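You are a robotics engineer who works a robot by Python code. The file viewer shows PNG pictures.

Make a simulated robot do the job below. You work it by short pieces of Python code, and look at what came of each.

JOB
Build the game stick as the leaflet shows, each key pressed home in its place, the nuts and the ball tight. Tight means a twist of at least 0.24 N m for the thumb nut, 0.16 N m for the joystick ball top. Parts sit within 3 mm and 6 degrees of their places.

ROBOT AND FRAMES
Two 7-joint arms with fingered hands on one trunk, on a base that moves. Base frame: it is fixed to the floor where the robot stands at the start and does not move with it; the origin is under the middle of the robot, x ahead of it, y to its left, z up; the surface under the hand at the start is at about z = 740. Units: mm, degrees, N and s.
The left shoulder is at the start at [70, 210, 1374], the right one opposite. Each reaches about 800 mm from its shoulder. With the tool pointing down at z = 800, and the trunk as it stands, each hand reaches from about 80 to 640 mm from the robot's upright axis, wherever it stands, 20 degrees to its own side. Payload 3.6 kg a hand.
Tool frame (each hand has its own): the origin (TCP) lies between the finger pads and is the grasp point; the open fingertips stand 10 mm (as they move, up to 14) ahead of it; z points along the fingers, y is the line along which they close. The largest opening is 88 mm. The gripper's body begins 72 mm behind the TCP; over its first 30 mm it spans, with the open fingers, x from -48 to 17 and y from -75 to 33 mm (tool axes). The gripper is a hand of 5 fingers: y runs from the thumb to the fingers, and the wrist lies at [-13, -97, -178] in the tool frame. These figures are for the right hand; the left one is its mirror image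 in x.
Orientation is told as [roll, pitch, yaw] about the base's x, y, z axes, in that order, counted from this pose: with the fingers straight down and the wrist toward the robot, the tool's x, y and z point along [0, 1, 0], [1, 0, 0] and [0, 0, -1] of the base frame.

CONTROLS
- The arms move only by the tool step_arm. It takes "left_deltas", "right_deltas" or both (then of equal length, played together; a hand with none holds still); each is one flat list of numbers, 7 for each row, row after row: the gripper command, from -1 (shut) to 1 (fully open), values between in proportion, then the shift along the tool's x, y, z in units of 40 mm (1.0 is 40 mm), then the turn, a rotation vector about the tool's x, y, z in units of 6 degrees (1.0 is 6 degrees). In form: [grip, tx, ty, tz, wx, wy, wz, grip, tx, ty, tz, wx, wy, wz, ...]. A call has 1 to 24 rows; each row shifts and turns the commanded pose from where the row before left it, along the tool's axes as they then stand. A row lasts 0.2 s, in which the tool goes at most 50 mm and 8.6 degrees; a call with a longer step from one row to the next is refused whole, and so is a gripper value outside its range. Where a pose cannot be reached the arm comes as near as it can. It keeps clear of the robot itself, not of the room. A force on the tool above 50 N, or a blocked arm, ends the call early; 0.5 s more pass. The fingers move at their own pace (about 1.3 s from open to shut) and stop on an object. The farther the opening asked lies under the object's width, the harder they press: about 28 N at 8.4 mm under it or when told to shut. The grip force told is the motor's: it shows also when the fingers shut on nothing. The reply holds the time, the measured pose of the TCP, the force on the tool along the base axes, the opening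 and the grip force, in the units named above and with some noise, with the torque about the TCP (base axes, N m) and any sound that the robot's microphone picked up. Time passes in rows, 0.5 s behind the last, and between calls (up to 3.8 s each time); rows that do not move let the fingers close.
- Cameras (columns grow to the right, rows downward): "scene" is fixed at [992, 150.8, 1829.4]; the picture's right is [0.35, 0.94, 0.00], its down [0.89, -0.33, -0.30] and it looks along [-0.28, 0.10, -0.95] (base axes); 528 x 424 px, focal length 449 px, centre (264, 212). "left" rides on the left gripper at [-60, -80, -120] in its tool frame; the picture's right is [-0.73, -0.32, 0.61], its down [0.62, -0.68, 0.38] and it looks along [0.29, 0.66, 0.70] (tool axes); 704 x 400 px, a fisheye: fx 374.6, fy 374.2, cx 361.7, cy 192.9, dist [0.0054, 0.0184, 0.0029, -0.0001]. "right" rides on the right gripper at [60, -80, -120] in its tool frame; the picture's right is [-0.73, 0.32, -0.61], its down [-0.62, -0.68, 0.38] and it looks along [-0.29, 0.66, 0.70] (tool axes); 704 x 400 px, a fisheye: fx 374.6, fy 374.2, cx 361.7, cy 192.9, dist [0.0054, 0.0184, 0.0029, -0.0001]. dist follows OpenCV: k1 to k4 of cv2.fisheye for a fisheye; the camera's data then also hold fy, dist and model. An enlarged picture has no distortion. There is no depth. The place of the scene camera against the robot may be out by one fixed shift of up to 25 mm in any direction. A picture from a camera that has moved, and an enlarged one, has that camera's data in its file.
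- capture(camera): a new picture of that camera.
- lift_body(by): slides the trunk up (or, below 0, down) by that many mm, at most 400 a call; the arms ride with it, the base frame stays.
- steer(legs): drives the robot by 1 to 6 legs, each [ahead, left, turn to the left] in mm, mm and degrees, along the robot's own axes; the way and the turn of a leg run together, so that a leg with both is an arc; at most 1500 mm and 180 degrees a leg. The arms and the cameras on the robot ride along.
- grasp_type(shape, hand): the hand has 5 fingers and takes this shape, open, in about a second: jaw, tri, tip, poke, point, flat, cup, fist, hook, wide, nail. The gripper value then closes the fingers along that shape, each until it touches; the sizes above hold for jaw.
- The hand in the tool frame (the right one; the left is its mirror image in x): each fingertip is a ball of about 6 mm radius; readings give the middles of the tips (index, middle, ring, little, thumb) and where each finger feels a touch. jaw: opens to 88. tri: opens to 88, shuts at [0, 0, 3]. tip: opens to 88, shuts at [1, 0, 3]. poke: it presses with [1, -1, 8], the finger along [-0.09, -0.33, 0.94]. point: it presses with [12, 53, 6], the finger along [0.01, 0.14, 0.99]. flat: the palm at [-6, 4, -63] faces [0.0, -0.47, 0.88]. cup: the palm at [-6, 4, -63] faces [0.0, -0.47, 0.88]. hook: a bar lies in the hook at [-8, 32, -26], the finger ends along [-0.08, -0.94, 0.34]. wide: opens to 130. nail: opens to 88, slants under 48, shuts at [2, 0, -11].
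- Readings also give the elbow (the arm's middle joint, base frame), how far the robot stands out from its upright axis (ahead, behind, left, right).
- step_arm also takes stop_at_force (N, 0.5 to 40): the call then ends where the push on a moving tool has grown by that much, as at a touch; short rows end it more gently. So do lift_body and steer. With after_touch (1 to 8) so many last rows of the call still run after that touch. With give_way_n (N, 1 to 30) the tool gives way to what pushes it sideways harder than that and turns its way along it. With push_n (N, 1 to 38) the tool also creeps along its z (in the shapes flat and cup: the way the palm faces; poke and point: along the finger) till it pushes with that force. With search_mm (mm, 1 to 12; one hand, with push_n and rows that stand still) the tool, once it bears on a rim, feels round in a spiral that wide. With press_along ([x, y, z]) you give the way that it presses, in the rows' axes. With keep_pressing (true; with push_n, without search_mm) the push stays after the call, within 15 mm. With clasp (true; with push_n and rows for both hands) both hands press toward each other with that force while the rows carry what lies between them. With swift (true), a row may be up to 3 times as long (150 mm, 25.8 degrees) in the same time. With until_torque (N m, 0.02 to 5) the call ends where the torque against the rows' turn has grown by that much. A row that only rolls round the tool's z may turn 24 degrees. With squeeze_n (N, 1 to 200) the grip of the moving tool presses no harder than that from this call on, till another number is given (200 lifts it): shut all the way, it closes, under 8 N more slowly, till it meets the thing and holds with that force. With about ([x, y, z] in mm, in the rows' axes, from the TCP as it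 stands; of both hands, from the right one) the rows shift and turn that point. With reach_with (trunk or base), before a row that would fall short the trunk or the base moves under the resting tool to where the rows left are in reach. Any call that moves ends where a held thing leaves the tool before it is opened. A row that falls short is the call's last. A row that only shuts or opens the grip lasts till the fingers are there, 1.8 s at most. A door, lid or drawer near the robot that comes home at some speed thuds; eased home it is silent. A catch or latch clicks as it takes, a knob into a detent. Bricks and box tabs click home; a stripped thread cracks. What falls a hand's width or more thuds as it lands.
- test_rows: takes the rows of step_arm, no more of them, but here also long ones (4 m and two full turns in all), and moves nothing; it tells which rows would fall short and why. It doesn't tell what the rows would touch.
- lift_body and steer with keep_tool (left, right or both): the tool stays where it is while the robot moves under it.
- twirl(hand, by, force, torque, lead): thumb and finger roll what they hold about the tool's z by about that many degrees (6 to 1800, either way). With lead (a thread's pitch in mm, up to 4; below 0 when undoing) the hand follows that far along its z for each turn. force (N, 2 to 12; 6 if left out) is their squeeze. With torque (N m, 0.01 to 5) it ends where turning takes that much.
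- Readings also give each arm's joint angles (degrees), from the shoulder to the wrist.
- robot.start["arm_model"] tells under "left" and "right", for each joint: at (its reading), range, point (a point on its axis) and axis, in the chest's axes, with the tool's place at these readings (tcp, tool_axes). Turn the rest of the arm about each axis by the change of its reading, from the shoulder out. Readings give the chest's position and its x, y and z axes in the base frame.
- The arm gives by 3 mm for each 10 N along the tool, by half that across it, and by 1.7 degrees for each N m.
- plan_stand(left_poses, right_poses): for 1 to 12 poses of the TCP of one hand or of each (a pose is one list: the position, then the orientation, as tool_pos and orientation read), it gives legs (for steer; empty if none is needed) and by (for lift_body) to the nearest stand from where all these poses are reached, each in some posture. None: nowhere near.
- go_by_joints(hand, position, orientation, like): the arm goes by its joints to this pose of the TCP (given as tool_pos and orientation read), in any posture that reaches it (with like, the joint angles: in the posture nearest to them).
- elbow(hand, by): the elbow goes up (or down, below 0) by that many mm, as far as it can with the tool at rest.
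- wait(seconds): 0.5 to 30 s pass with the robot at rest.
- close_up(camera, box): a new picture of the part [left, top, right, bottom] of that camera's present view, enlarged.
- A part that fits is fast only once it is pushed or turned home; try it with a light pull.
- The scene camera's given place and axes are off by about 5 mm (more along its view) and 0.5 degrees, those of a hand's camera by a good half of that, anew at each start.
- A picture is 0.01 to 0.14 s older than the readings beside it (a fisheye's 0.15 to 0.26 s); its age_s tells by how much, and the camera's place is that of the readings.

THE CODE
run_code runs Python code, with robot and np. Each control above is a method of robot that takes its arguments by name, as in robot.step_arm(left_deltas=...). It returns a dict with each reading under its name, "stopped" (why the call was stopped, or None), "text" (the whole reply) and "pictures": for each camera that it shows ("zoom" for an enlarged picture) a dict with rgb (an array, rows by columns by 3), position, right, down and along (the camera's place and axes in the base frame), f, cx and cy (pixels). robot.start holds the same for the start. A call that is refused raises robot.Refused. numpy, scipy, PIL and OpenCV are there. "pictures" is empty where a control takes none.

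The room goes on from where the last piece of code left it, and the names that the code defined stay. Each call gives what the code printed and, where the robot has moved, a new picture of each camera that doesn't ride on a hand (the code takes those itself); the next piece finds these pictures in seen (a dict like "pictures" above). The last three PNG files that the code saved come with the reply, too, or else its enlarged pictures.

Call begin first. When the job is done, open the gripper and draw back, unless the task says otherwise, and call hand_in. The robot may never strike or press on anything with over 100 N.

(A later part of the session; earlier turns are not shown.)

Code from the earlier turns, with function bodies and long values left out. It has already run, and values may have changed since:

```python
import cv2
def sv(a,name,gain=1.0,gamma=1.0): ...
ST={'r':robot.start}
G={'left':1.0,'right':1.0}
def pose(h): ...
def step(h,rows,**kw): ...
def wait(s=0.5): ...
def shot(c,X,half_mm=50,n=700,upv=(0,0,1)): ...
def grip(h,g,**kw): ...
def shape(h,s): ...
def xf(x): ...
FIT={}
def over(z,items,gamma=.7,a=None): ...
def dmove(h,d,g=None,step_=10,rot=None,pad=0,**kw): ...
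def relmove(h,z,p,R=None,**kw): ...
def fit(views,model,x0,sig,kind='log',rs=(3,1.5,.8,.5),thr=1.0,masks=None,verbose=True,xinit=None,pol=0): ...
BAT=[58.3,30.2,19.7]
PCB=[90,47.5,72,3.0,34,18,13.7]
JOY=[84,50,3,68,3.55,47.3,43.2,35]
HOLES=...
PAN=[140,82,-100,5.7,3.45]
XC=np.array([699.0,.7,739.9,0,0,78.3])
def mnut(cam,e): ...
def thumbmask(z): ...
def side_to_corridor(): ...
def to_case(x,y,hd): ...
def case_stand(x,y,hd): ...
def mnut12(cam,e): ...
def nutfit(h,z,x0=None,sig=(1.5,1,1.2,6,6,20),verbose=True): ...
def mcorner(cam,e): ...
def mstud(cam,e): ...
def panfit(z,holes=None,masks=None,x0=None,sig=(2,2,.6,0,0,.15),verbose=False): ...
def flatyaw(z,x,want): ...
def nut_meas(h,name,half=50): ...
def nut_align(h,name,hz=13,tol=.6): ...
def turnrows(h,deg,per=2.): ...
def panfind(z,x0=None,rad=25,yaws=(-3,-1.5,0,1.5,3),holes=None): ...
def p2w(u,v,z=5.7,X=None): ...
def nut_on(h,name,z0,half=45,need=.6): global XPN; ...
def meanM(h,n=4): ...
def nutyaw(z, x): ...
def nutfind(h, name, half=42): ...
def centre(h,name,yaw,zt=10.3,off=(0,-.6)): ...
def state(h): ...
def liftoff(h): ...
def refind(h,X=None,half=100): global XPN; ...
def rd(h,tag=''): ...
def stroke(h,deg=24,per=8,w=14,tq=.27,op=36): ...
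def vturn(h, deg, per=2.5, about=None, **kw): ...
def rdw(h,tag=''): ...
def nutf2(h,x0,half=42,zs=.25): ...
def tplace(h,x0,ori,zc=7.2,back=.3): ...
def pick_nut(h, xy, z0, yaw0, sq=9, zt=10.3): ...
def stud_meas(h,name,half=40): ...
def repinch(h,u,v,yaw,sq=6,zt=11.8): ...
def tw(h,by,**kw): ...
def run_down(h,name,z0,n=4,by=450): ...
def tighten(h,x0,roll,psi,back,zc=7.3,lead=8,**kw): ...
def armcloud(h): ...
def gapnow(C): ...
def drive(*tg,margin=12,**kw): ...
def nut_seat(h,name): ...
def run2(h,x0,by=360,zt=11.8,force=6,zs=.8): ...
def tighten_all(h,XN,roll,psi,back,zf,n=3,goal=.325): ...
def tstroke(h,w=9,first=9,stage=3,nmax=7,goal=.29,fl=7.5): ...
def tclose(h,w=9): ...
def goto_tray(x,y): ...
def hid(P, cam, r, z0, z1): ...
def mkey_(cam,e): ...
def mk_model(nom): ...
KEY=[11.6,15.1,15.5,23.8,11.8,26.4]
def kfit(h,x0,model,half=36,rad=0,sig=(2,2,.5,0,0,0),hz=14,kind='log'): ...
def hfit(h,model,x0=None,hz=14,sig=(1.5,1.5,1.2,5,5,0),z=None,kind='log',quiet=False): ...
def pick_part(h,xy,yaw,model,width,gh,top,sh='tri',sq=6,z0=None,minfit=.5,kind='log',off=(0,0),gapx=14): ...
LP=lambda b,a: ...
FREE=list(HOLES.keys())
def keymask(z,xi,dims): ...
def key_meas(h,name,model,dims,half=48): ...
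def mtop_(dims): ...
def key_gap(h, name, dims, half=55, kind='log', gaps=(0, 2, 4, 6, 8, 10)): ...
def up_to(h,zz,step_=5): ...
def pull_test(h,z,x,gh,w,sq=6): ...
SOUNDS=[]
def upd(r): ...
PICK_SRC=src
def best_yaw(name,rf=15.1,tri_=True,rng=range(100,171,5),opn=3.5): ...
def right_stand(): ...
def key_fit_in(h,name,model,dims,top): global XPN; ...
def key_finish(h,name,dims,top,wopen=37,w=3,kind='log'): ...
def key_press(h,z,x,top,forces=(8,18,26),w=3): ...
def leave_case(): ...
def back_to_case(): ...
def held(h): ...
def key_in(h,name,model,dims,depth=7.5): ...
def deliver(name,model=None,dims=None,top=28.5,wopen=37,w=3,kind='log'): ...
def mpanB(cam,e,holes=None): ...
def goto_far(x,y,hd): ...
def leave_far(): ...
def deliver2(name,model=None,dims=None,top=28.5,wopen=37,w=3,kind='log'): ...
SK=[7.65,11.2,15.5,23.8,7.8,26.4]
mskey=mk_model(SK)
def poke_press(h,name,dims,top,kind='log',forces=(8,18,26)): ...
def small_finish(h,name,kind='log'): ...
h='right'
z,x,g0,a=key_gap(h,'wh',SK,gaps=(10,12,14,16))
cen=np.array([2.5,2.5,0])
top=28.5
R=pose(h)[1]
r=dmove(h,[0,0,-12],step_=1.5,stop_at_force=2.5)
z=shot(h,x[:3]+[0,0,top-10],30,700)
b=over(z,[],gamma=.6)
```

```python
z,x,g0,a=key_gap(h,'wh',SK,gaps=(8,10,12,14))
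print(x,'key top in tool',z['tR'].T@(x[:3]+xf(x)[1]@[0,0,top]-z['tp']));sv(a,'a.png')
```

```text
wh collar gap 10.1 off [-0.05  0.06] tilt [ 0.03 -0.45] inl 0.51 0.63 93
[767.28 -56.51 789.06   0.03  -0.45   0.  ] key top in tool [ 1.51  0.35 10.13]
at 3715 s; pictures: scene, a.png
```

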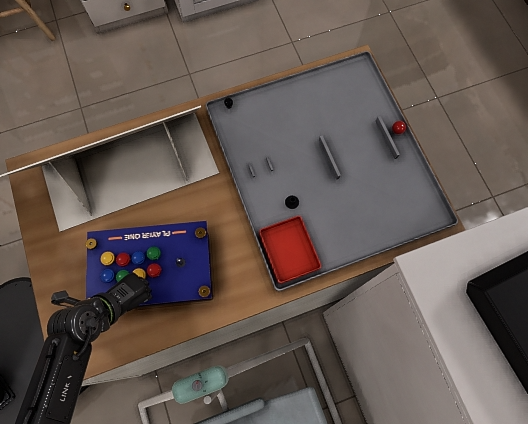

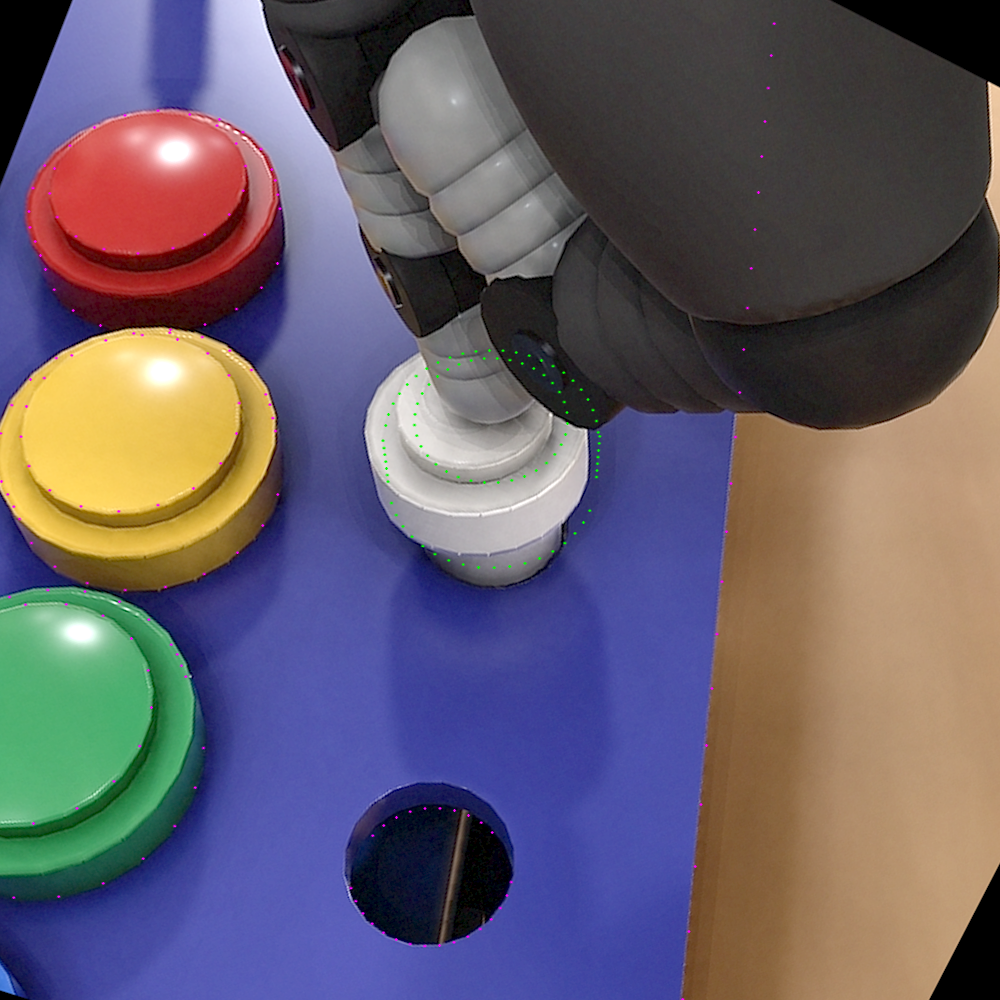

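```python
wait();z=shot(h,p2w(*HOLES['wh'][:2])+[0,0,12],28,1000)
mt=mtop_(SK)
mk=np.zeros((1000,1000),bool)
best=None
for rx in(-5,0,5):
  for ry in (-5,0,5):
    x0=np.r_[767.3,-56.8,793,rx,ry,0]
    xx=fit(z,mskey,x0,(.6,.6,2,4,4,0),rs=(1.2,.8,.4),masks=[thumbmask(z)],verbose=False,kind='log')
    print(rx,ry,xx,FIT['n'],round(FIT['inl'],2))
    if best is None or FIT['n']>best[0]:best=(FIT['n'],xx)
x=best[1];sv(over(z,[(mskey,x)],gamma=.8),'a.png');print(z['right'],z['down'])
print('top',x[:3]+xf(x)[1]@[0,0,28.5],'tip',z['tp']+z['tR']@[2.3,.2,3.1])
```

```text
-5 -5 [767.51 -56.87 793.11  -7.27  -5.45   0.  ] 35 0.34
-5 0 [767.21 -56.76 793.15  -5.14   1.48   0.  ] 49 0.47
-5 5 [766.96 -56.75 793.    -6.26   5.02   0.  ] 49 0.48
0 -5 [767.39 -56.83 794.19   2.13  -4.81   0.  ] 66 0.61
0 0 [767.24 -56.64 793.79   1.45  -0.94   0.  ] 45 0.42
0 5 [767.03 -56.67 793.92   1.92   4.86   0.  ] 45 0.42
5 -5 [767.32 -56.56 794.2    5.6   -4.65   0.  ] 73 0.68
5 0 [767.24 -56.65 794.41   6.56  -0.43   0.  ] 44 0.42
5 5 [766.95 -56.56 794.19   7.19   5.04   0.  ] 38 0.36
[ 1.  -0.1  0. ] [-0.08 -0.82 -0.56]
top [765.02 -59.34 822.47] tip [766.46 -57.04 824.64]
at 3716 s; pictures: scene, a.png
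```

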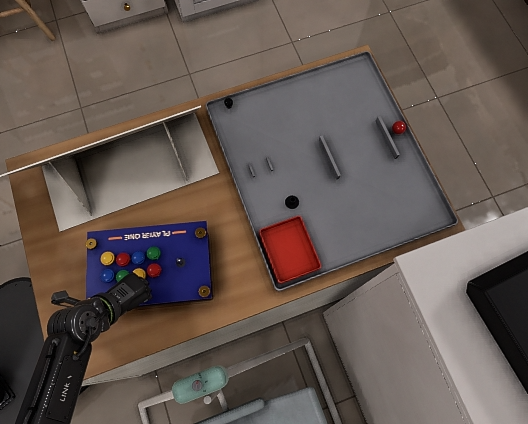

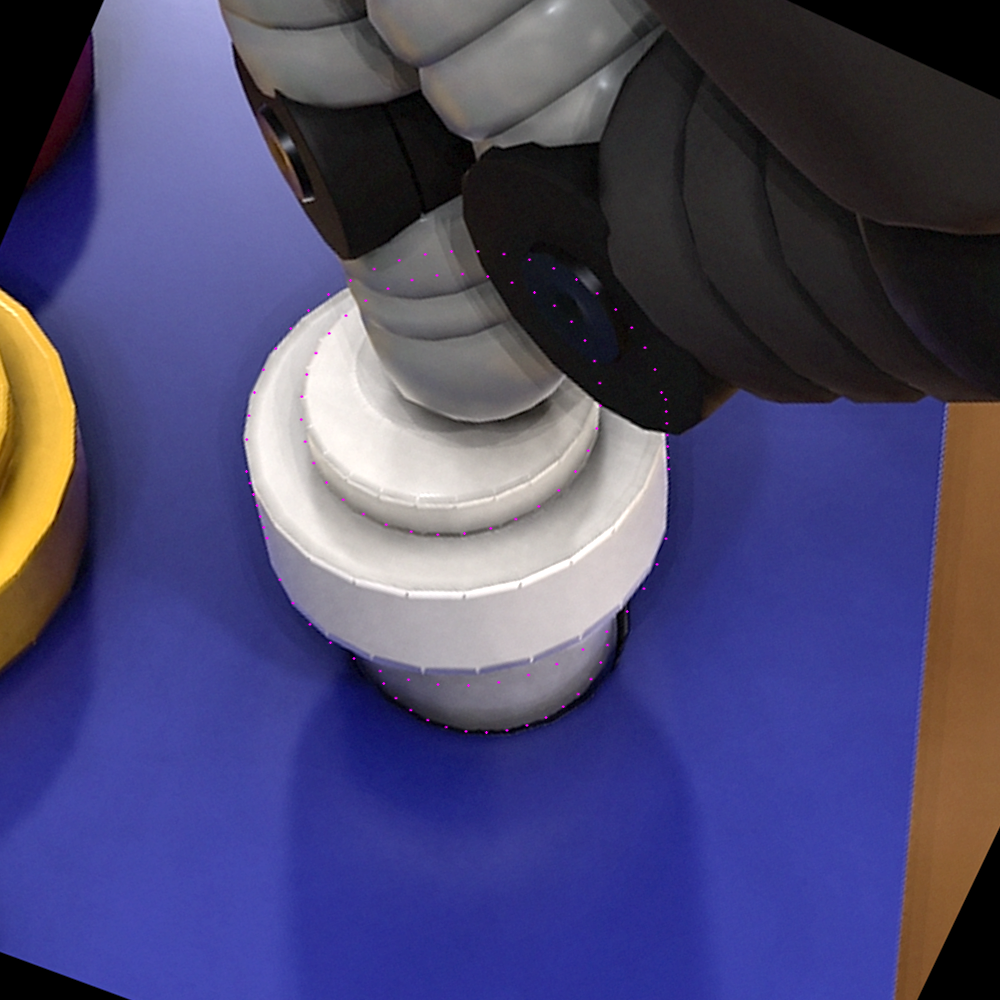

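```python
R=pose(h)[1]
d=R.T@np.array([2.0,0.3,0])/40/6
r=step(h,[[G[h],d[0],d[1],0,0,0,0]]*6,push_n=2.5,press_along=[0,0,1]);rdw(h,'right it');print(r['stopped'])
z=shot(h,p2w(*HOLES['wh'][:2])+[0,0,12],28,900);sv(over(z,[],gamma=.8),'a.png')
```

```text
right it p [772.2, -56.6, 827.4] o [0.0, -0.2, 120.1] F [-1.2 -0.6  3.7] M [0.01, 0.05, 0.03] gap 0.0 0.0 [[1.3, 0.7, 2.5], [6.8, -2.3, -34.4]] [[4.7, 3.4, 8.8]]  
None
at 3721 s; pictures: scene, a.png
```

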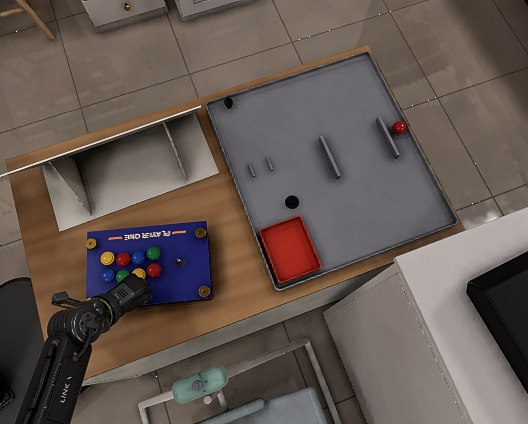

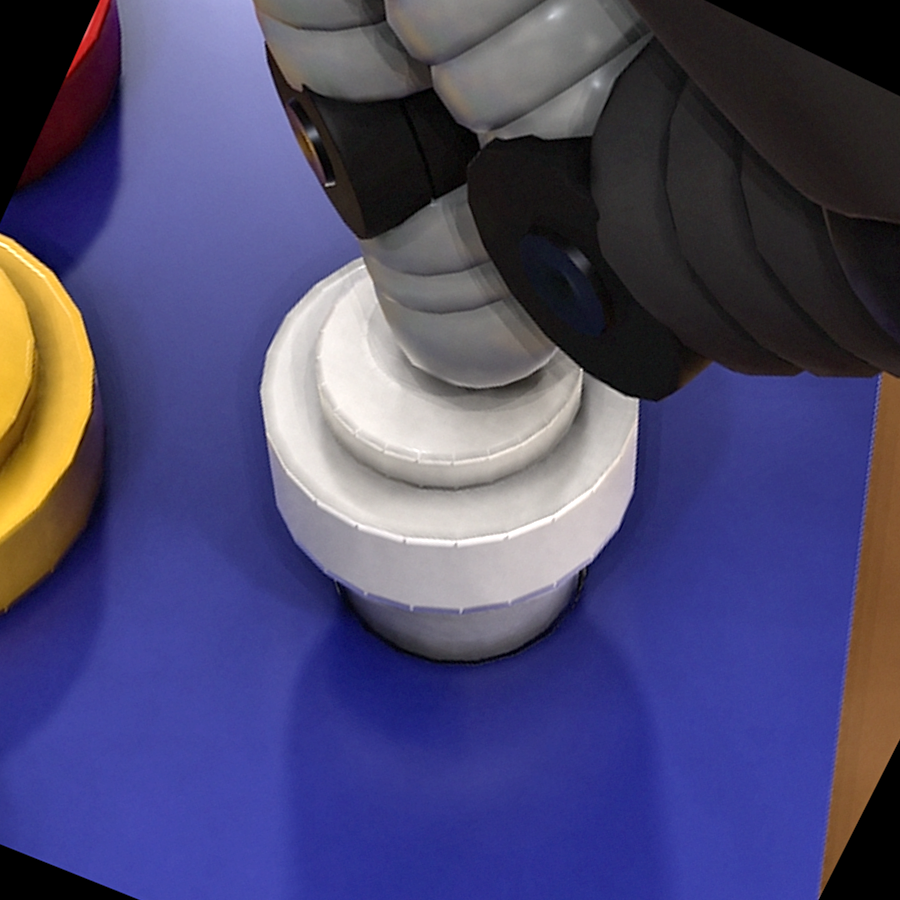

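```python
def wig(h,dw,f,n=4):
    R=pose(h)[1];d=R.T@np.array(dw,float)/40/n
    r=step(h,[[G[h],d[0],d[1],0,0,0,0]]*n,push_n=f,press_along=[0,0,1]);rdw(h,'wig %s'%dw)
    return r
ims=[]
for dw in ([-1.5,2,0],[0,1.5,0]):
    wig(h,dw,3)
    z=shot(h,p2w(*HOLES['wh'][:2])+[0,0,12],28,700);ims.append(over(z,[],gamma=.8))
    if pose(h)[0][2]<823:break
sv(np.hstack(ims),'a.png')
```

```text
wig [-1.5, 2, 0] p [769.2, -55.5, 827.9] o [0.0, -0.1, 120.2] F [-0.6 -0.5  1.6] M [-0.02, 0.01, 0.0] gap 0.0 0.1 [[1.7, 0.8, 3.7], [4.8, -1.8, -33.8]] [[4.2, 4.2, 9.1]]  
wig [0, 1.5, 0] p [769.6, -54.1, 826.5] o [0.0, -0.1, 120.2] F [-0.8 -1.5  1.9] M [0.02, 0.05, 0.0] gap 0.0 0.1 [[1.7, 0.4, 2.1], [4.8, -1.8, -33.8]] [[4.2, 3.4, 9.2]]
at 3724 s; pictures: scene, a.png
```

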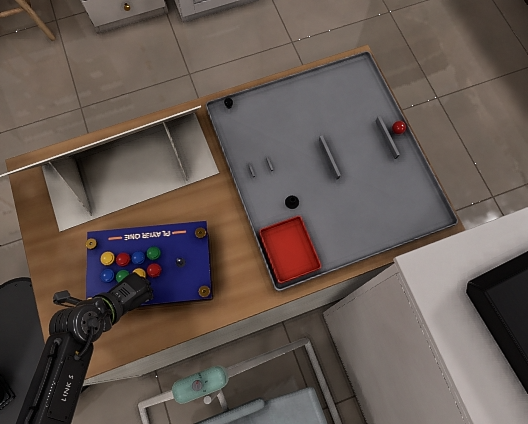

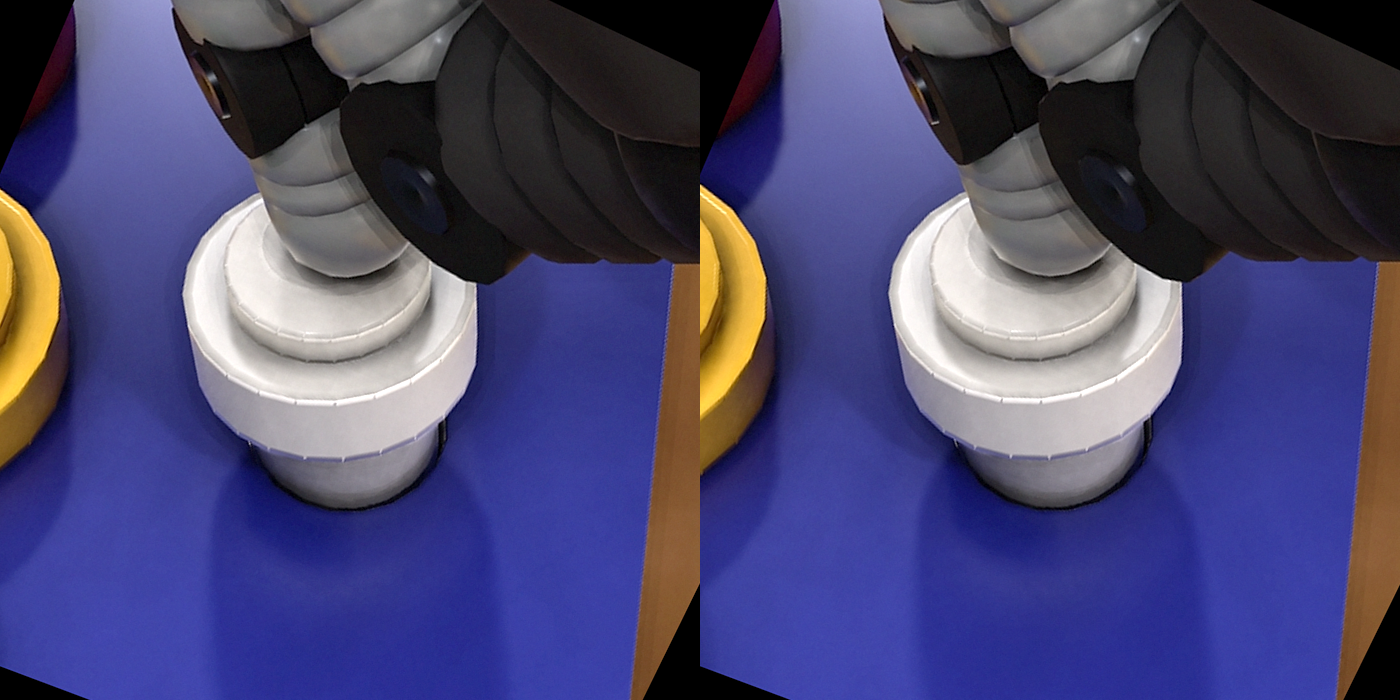

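```python
wig(h,[1.0,-1.0,0],3)
r=step(h,[[G[h],0,0,0,0,0,0]]*8,push_n=8,press_along=[0,0,1]);rdw(h,'push 8')
z=shot(h,p2w(*HOLES['wh'][:2])+[0,0,12],28,800);sv(over(z,[],gamma=.8),'a.png')
```

```text
wig [1.0, -1.0, 0] p [770.5, -54.5, 828.1] o [0.0, -0.2, 120.2] F [-1.2 -0.5  2.9] M [0.0, 0.06, 0.03] gap 0.0 0.0 [[2.3, 0.9, 3.2], [4.8, -1.8, -33.8]] [[3.9, 4.0, 9.4]]  
push 8 p [771.8, -52.3, 823.7] o [0.1, -0.2, 120.0] F [-0.8 -0.   5. ] M [0.0, 0.03, -0.02] gap 0.0 0.1 [[1.8, 0.0, 1.5], [4.8, -1.8, -33.8]] [[3.8, 2.6, 9.0]]
at 3727 s; pictures: scene, a.png
```

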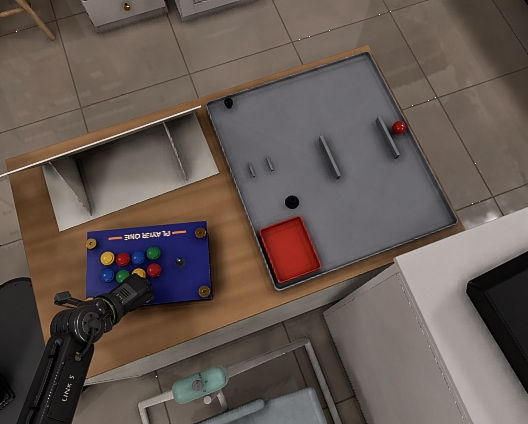

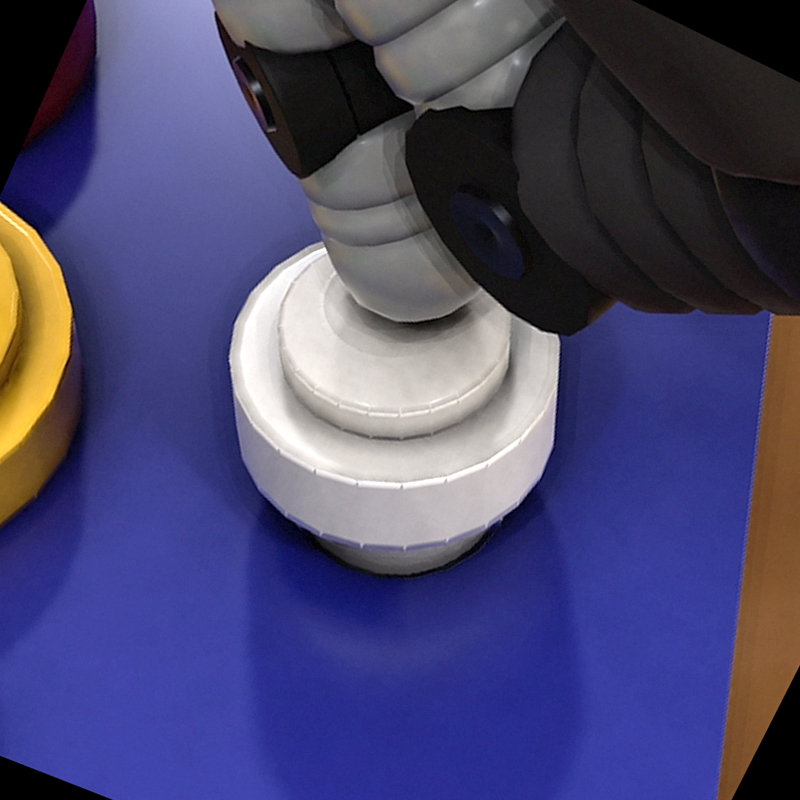

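```python
wig(h,[-1.5,-2.5,0],8,8)
r=step(h,[[G[h],0,0,0,0,0,0]]*10,push_n=8,press_along=[0,0,1]);rdw(h,'push 8')
z=shot(h,p2w(*HOLES['wh'][:2])+[0,0,12],28,800);sv(over(z,[],gamma=.8),'a.png')
```

```text
wig [-1.5, -2.5, 0] p [770.4, -56.2, 823.1] o [0.1, -0.2, 120.0] F [ 1.8 -0.2  7.6] M [0.0, 0.03, -0.03] gap 0.0 0.1 [[2.0, 0.0, 2.9], [5.3, -1.8, -35.3]] [[3.8, 2.9, 8.9]]  
push 8 p [770.5, -56.2, 823.2] o [0.1, -0.2, 120.0] F [ 1.6 -0.4  8.1] M [0.0, 0.05, -0.01] gap 0.0 0.0 [[1.7, 1.2, 3.2], [5.3, -1.8, -35.3]] [[3.9, 3.4, 8.6]]
at 3731 s; pictures: scene, a.png
```

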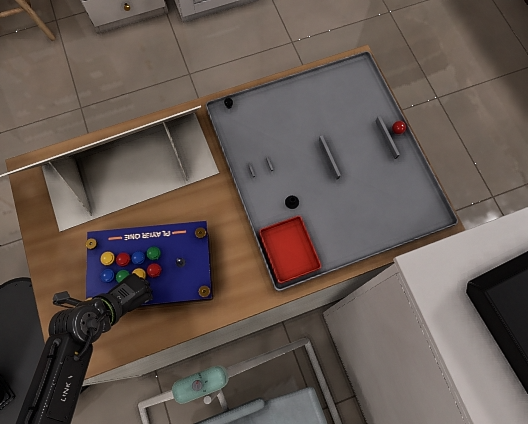

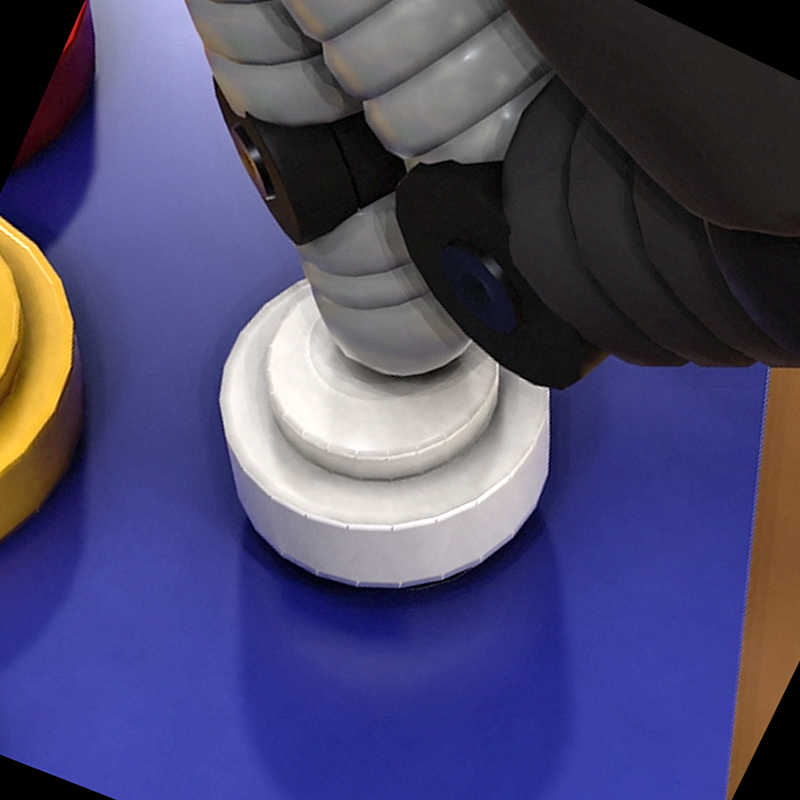

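```python
wig(h,[1.0,1.3,0],8,8)
r=step(h,[[G[h],0,0,0,0,0,0]]*8,push_n=8,press_along=[0,0,1]);rdw(h,'push 8')
z=shot(h,p2w(*HOLES['wh'][:2])+[0,0,12],28,800);sv(over(z,[],gamma=.8),'a.png')
```

```text
wig [1.0, 1.3, 0] p [770.4, -55.5, 822.5] o [0.2, -0.1, 120.1] F [-0.1 -2.2  5.6] M [-0.01, 0.07, 0.01] gap 0.0 0.2 [[1.7, 1.2, 3.2], [5.3, -1.8, -35.3]] [[4.1, 3.9, 9.4]]  
push 8 p [770.3, -55.6, 823.4] o [0.1, -0.2, 120.0] F [ 0.1 -0.9  7.8] M [0.04, 0.05, -0.02] gap 0.0 0.0 [[1.7, 1.2, 3.2], [5.3, -1.8, -35.3]] [[3.3, 3.9, 9.7]]
at 3735 s; pictures: scene, a.png
```

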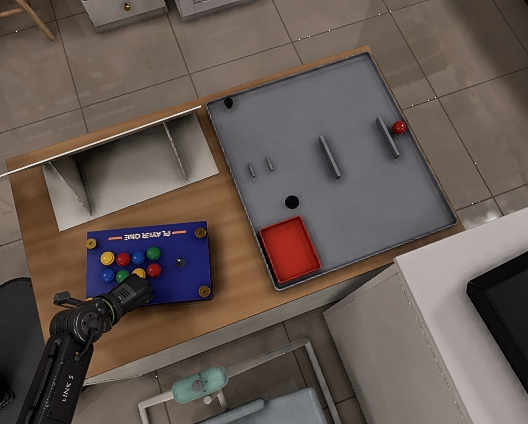

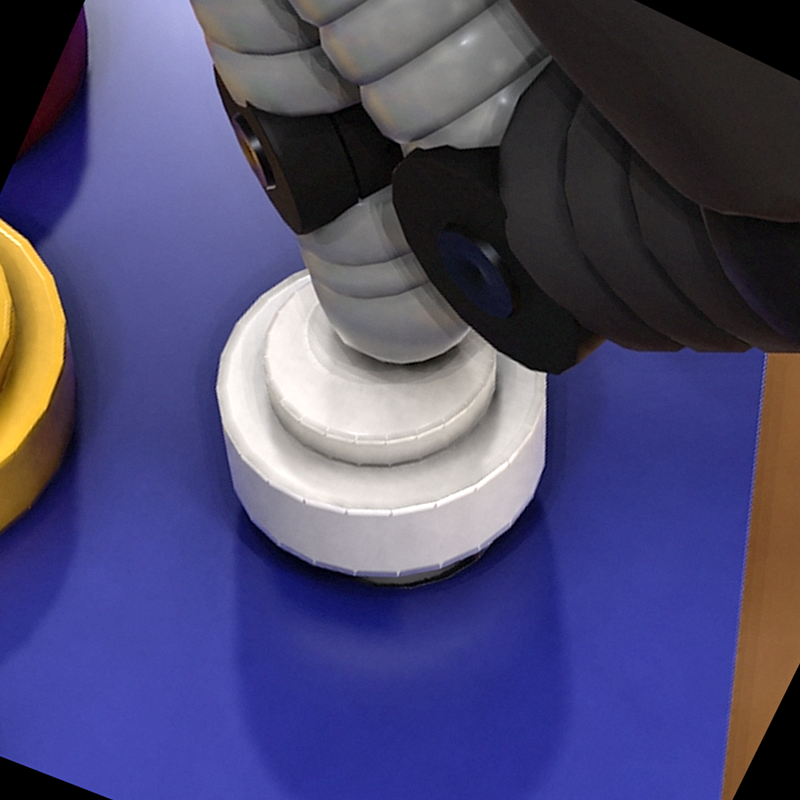

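```python
up_to(h,850,5)
z,x,g0,a=key_gap(h,'wh',SK,gaps=(2,4,6,8,10,12));sv(a,'a.png')
import os,glob
print(os.getcwd());print(sorted([(f,os.path.getsize(f)//1000) for f in glob.glob('*')])[:80])
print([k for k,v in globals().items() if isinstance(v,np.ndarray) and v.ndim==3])
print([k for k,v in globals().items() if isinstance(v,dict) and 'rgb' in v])
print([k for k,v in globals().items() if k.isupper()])
```

```text
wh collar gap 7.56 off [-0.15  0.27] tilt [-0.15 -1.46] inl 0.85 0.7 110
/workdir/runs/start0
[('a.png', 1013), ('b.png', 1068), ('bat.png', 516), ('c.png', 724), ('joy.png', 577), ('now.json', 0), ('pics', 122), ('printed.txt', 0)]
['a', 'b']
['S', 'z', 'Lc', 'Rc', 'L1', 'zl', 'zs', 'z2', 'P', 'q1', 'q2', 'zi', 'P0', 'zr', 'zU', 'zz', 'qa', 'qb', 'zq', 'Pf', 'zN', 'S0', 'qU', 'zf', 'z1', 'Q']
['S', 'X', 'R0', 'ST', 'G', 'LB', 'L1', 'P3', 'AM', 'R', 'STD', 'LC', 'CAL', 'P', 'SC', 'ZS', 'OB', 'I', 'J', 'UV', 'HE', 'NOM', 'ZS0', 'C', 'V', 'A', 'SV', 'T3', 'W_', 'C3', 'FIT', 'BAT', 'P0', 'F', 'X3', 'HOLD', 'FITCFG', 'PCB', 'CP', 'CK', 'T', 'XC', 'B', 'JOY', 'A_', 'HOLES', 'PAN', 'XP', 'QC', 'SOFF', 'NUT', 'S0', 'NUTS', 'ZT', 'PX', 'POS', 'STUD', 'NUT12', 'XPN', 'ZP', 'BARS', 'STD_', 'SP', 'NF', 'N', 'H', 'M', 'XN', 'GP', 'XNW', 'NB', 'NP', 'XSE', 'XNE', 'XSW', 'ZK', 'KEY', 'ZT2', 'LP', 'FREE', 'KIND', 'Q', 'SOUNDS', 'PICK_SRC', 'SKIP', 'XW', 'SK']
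at 3738 s; pictures: scene, a.png
```

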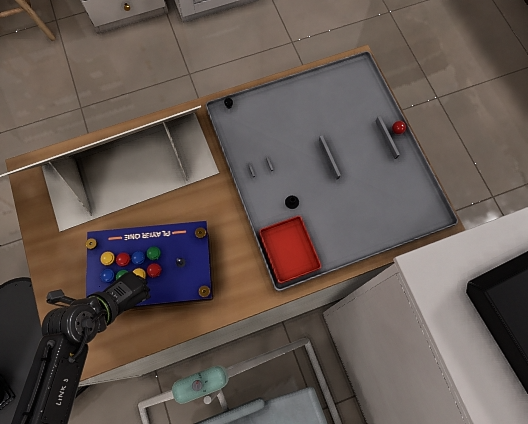

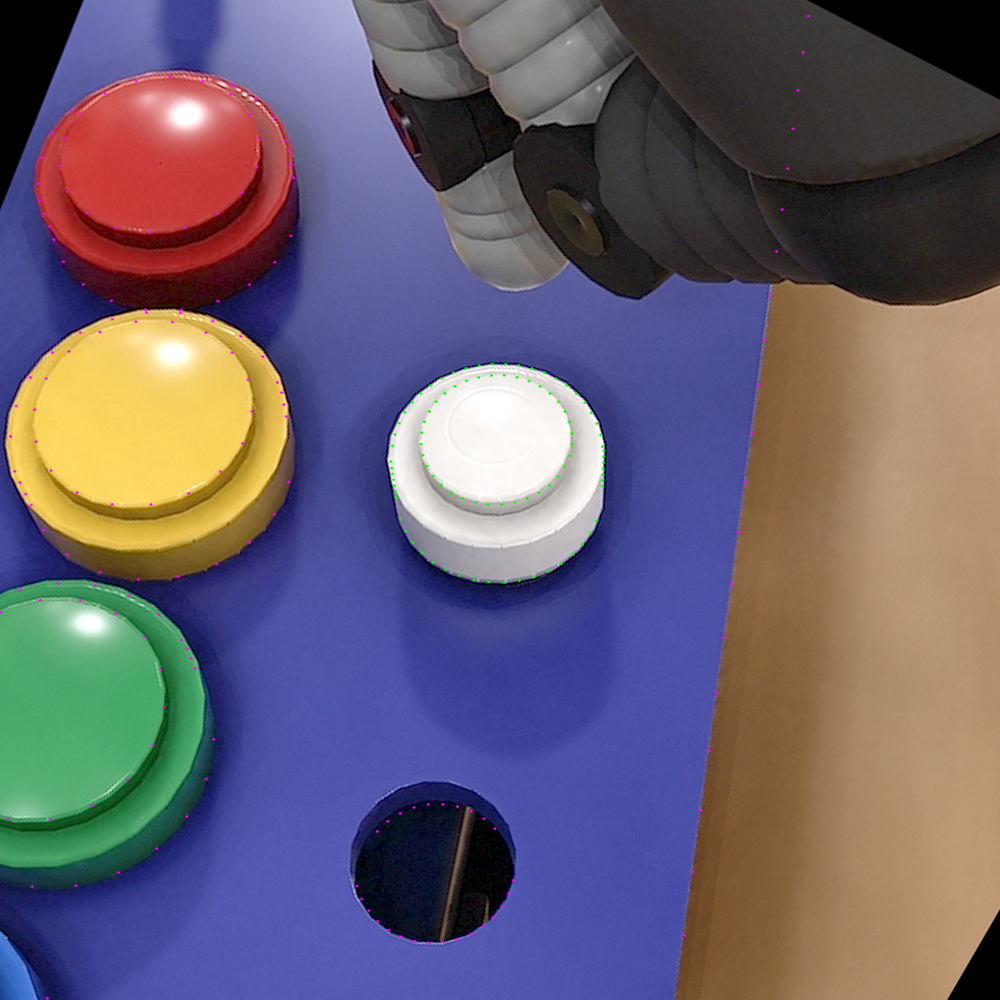

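```python
fs=sorted(glob.glob('pics/*'));print(len(fs),fs[:10],fs[-5:])
print('BAT',BAT,'PCB',PCB,'XC',XC,'JOY',JOY if not callable(JOY) else '', 'PAN',PAN)
print(HOLES)
print(open('now.json').read())
```

```text
2958 ['pics/000_left.json', 'pics/000_left.png', 'pics/000_right.json', 'pics/000_right.png', 'pics/000_scene.json', 'pics/000_scene.png', 'pics/001_scene.json', 'pics/001_scene.png', 'pics/002_zoom.json', 'pics/002_zoom.png'] ['pics/993_scene.png', 'pics/998_right.json', 'pics/998_right.png', 'pics/999_zoom.json', 'pics/999_zoom.png']
BAT [58.3, 30.2, 19.7] PCB [90, 47.5, 72, 3.0, 34, 18, 13.7] XC [699.    0.7 739.9   0.    0.   78.3] JOY [84, 50, 3, 68, 3.55, 47.3, 43.2, 35] PAN [140, 82, -100, 5.7, 3.45]
{'js': (75, -5, 10.8), 'r1': (15, 8, 12.1), 'y1': (-20, 16, 12.1), 'g1': (-55, 16, 12.1), 'b1': (-90, 10, 12.1), 'g2': (15, -32, 12.1), 'b2': (-20, -24, 12.1), 'r2': (-55, -24, 12.1), 'y2': (-90, -30, 12.1), 'wh': (-20, 56, 8.2), 'bk': (-60, 56, 8.2)}
{"scene": "pics/3767_scene"}
at 3738 s; pictures: none, as the robot has not moved
```

View /workdir/runs/start0/joy.png

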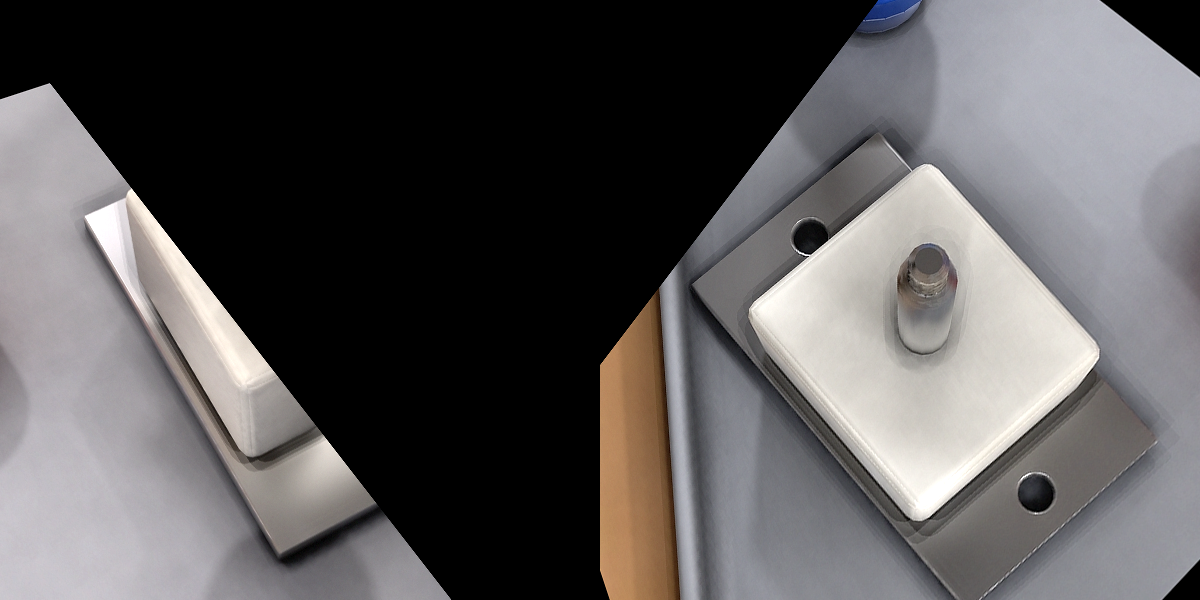

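View /workdir/runs/start0/bat.png

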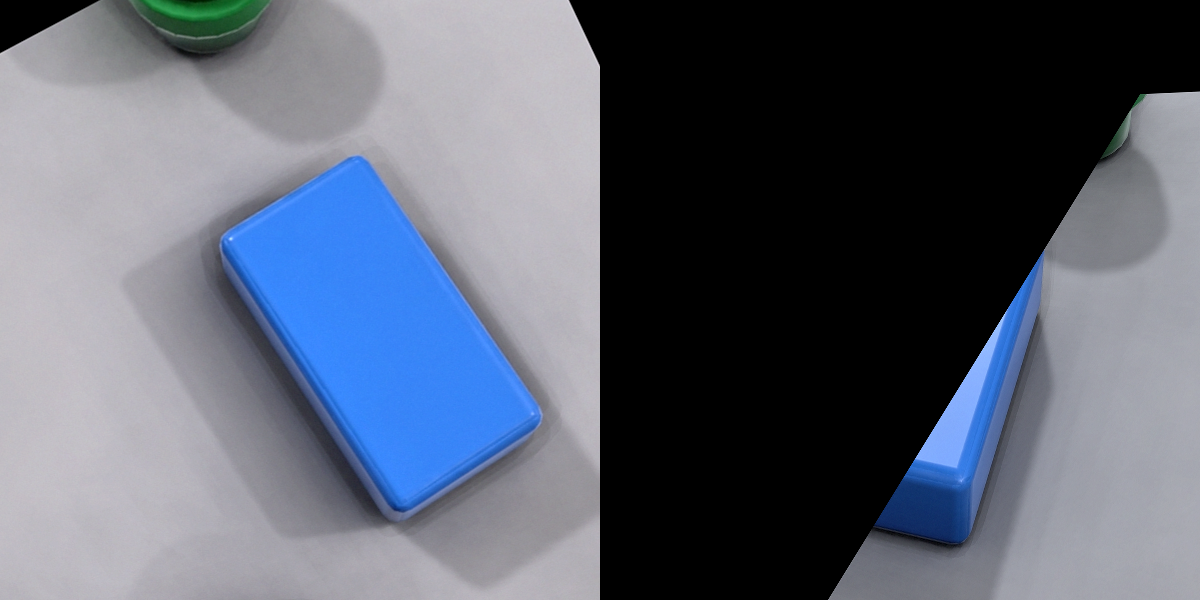

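```python
R=pose(h)[1];cen=np.array([2.3,0.8,0]);n0=len(SOUNDS)
relmove(h,z,x[:3]+[0,0,top+9+4]-R@cen,step_=6,pad=1,stop_at_force=2)
wait();z2=shot(h,x[:3]+[0,0,top],30,700)
z2,x2,g,a=key_gap(h,'wh',SK,gaps=(6,8));kt=z2['tR'].T@(x2[:3]+[0,0,top]-z2['tp']);print('key in tool',kt)
dmove(h,R@np.r_[kt[:2]-cen[:2],0],step_=2,pad=1)
r=dmove(h,[0,0,-8],step_=1.5,stop_at_force=2.5);rdw(h,'touch')
for f in (8,14):
    r=step(h,[[G[h],0,0,0,0,0,0]]*10,push_n=f,press_along=[0,0,1]);rdw(h,'push %d'%f)
z=shot(h,p2w(*HOLES['wh'][:2])+[0,0,12],28,800);sv(over(z,[],gamma=.8),'a.png')
```

```text
wh collar gap 7.02 off [-0.13  0.29] tilt [-0.19 -1.4 ] inl 0.77 0.64 96
key in tool [ 2.16  0.8  14.66]
touch p [771.0, -55.9, 822.8] o [0.0, 0.0, 120.1] F [0.1 0.8 1. ] M [-0.03, 0.01, 0.03] gap 0.0 0.1 [[1.7, 1.2, 3.2], [5.3, -1.8, -35.3]] [[4.2, 4.7, 9.4]]  
push 8 p [770.1, -56.2, 821.7] o [0.0, -0.3, 120.1] F [-0.8  0.8  6.7] M [0.0, 0.08, 0.0] gap 0.0 0.1 [[1.6, -2.4, 2.8], [4.8, -3.4, -34.5]] [[4.6, 1.7, 7.6]]  
push 14 p [770.9, -56.7, 819.3] o [0.0, -0.4, 120.1] F [ 0.5 -0.5 12.3] M [0.03, 0.0, 0.0] gap 0.0 0.0 [[2.2, 0.0, 3.1], [4.8, -3.4, -34.5]] [[4.1, 3.8, 7.9]]
at 3747 s; pictures: scene, a.png
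```

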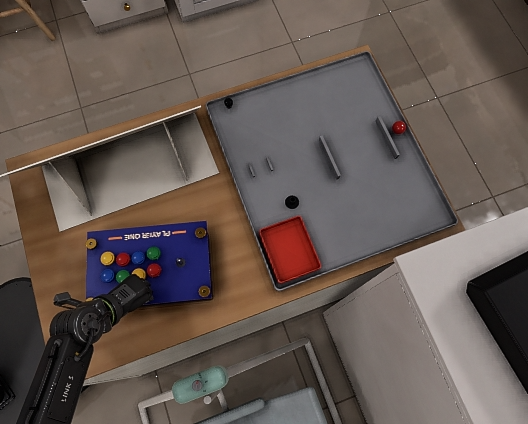

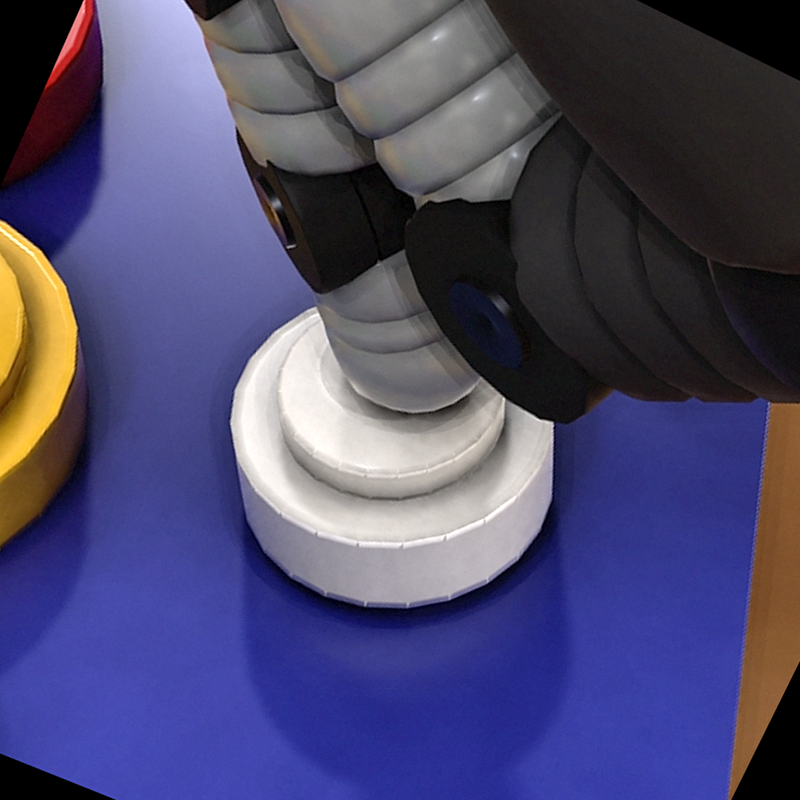

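```python
for f in (16,20):
    r=step(h,[[G[h],0,0,0,0,0,0]]*10,push_n=f,press_along=[0,0,1]);rdw(h,'push %d'%f)
    if len(SOUNDS)>n0:break
print(SOUNDS[n0:])
z=shot(h,p2w(*HOLES['wh'][:2])+[0,0,12],28,800);sv(over(z,[],gamma=.8),'a.png')
```

```text
** heard snap at 3749.3
push 16 p [769.5, -57.1, 817.4] o [0.2, -0.4, 120.1] F [ 2.  -3.1 14.8] M [-0.01, 0.12, 0.02] gap 0.0 0.0 [[2.5, 1.3, 2.6], [4.1, -1.4, -34.3]] [[4.0, 4.7, 9.2]] snap 
[(3749.3, 'snap')]
at 3749 s; pictures: scene, a.png
```

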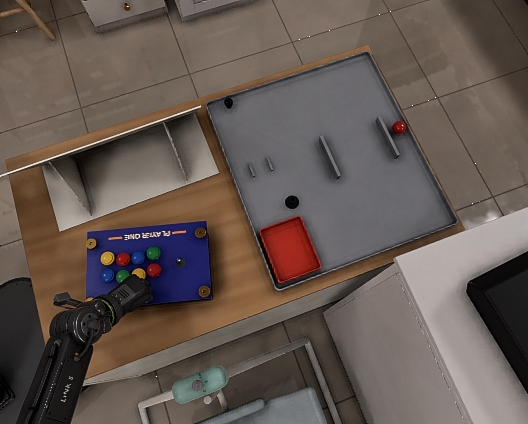

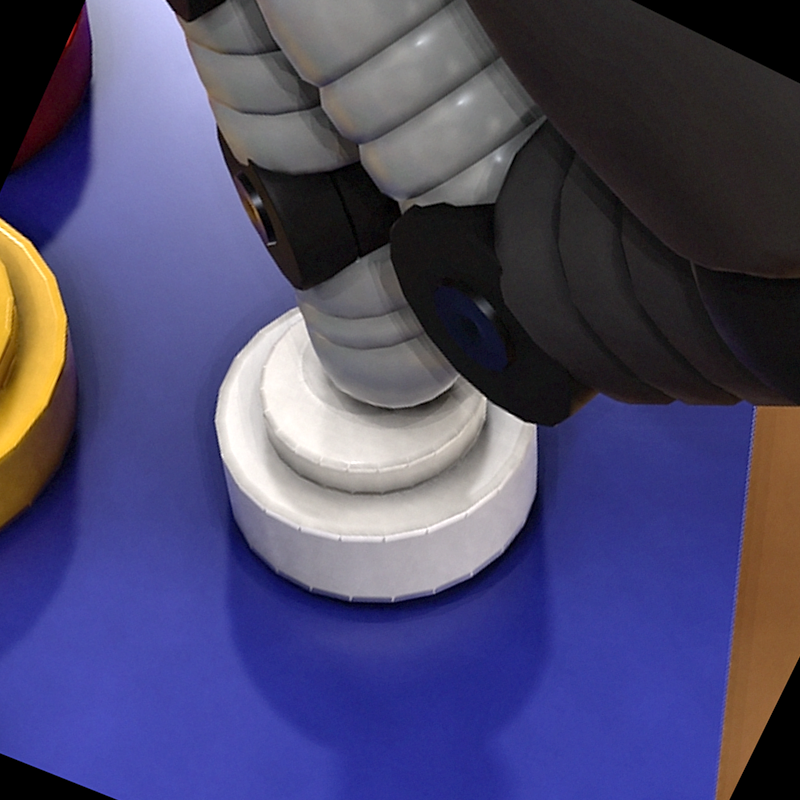

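```python
r=step(h,[[G[h],0,0,0,0,0,0]]*8,push_n=21,press_along=[0,0,1]);rdw(h,'push 21')
up_to(h,845,5)
z,x,g0,a=key_gap(h,'wh',SK,gaps=(0,2,4));sv(a,'a.png')
```

```text
push 21 p [770.9, -59.0, 817.3] o [0.2, -0.5, 120.1] F [ 2.3 -2.8 19.4] M [0.01, 0.13, 0.0] gap 0.0 0.1 [[2.5, 1.3, 2.6], [4.1, -1.4, -34.3]] [[4.2, 4.3, 9.3]]  
wh collar gap 2.55 off [-0.19  0.14] tilt [ 0.71 -1.06] inl 0.91 0.7 111
at 3755 s; pictures: scene, a.png
```

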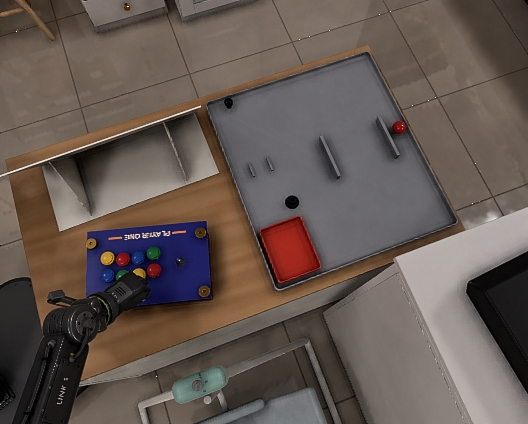

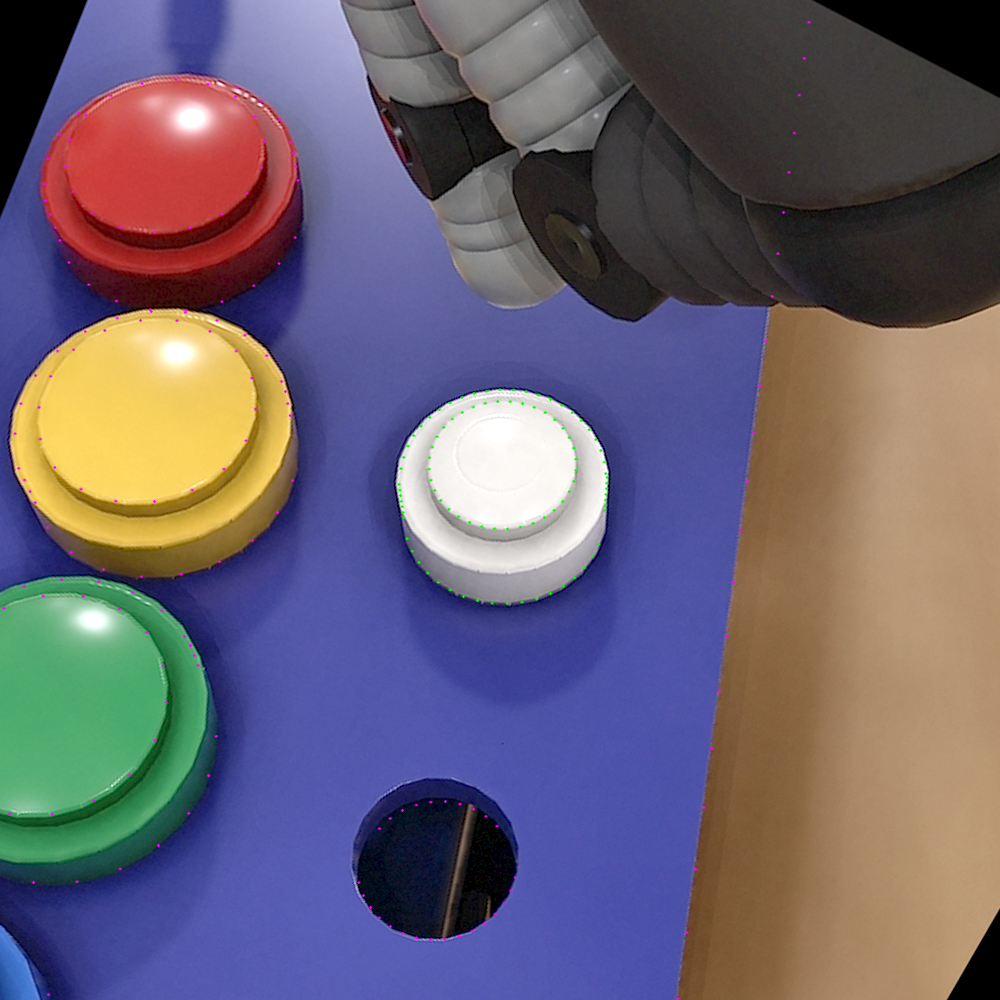

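```python
FREE.remove('wh')
z,x,g0,a=key_gap(h,'y1',KEY,gaps=(0,2,4))
up_to(h,870,8)
print(PICK_SRC)
```

```text
y1 collar gap 1.98 off [-0.05 -0.05] tilt [0.71 0.19] inl 0.84 0.67 145
    move(h,[xy[0],xy[1],z0+max(hov+30,78)],Rt,step_=20,quiet=True);clear(h,False)
    if ST['r'][h+'_shape']!=sh:shape(h,sh)
    grip(h,gw(width+gapx))
    x=np.r_[xy[:2],z0,0,0,0];z,x=kfit(h,x,model,half=45,rad=15,hz=top/2,kind=kind)
    if FIT['inl']<minfit:sv(over(z,[(model,x)],gamma=.6),'a.png');raise RuntimeError('poor fit')
    for it in range(3):
        relmove(h,z,x[:3]+o+[0,0,hov],Rt,step_=8,pad=1,stop_at_force=3)
        x[2]=z0;z,x=kfit(h,x,model,rad=3,hz=top/2,kind=kind);d=x[:3]+o-z['tp']
        if np.hypot(*d[:2])<1.6:break
    a=over(z,[(model,x)],gamma=.6)
    if FIT['inl']<minfit:sv(a,'a.png');raise RuntimeError('poor fit')
    r=relmove(h,z,x[:3]+o+[0,0,zt],Rt,step_=3,stop_at_force=2,pad=1)
    if r['stopped']:rdw(h,'touch')
    for it in range(3):
        x[2]=z0;z,x=kfit(h,x,model,hz=top/2,kind=kind,sig=(2,2,.3,0,0,0));d=x[:3]+o+[0,0,zt]-z['tp'];print(' d',d)
        if np.hypot(*d[:2])<1.2 and abs(d[2])<1.1:break
        dmove(h,d*.9,step_=3,stop_at_force=2,pad=1)
    HOLD[h]=rel(z,x)
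    grip(h,-1,squeeze_n=sq);rdw(h,'shut')
    dmove(h,[0,0,8],step_=2);dmove(h,[0,0,32],step_=10);rdw(h,'up')
    z,x=hfit(h,model,hz=top/2,kind=kind)
    return np.hstack([a,over(z,[(model,x)],gamma=.6)])
at 3756 s; pictures: scene, 3795_zoom.png
```

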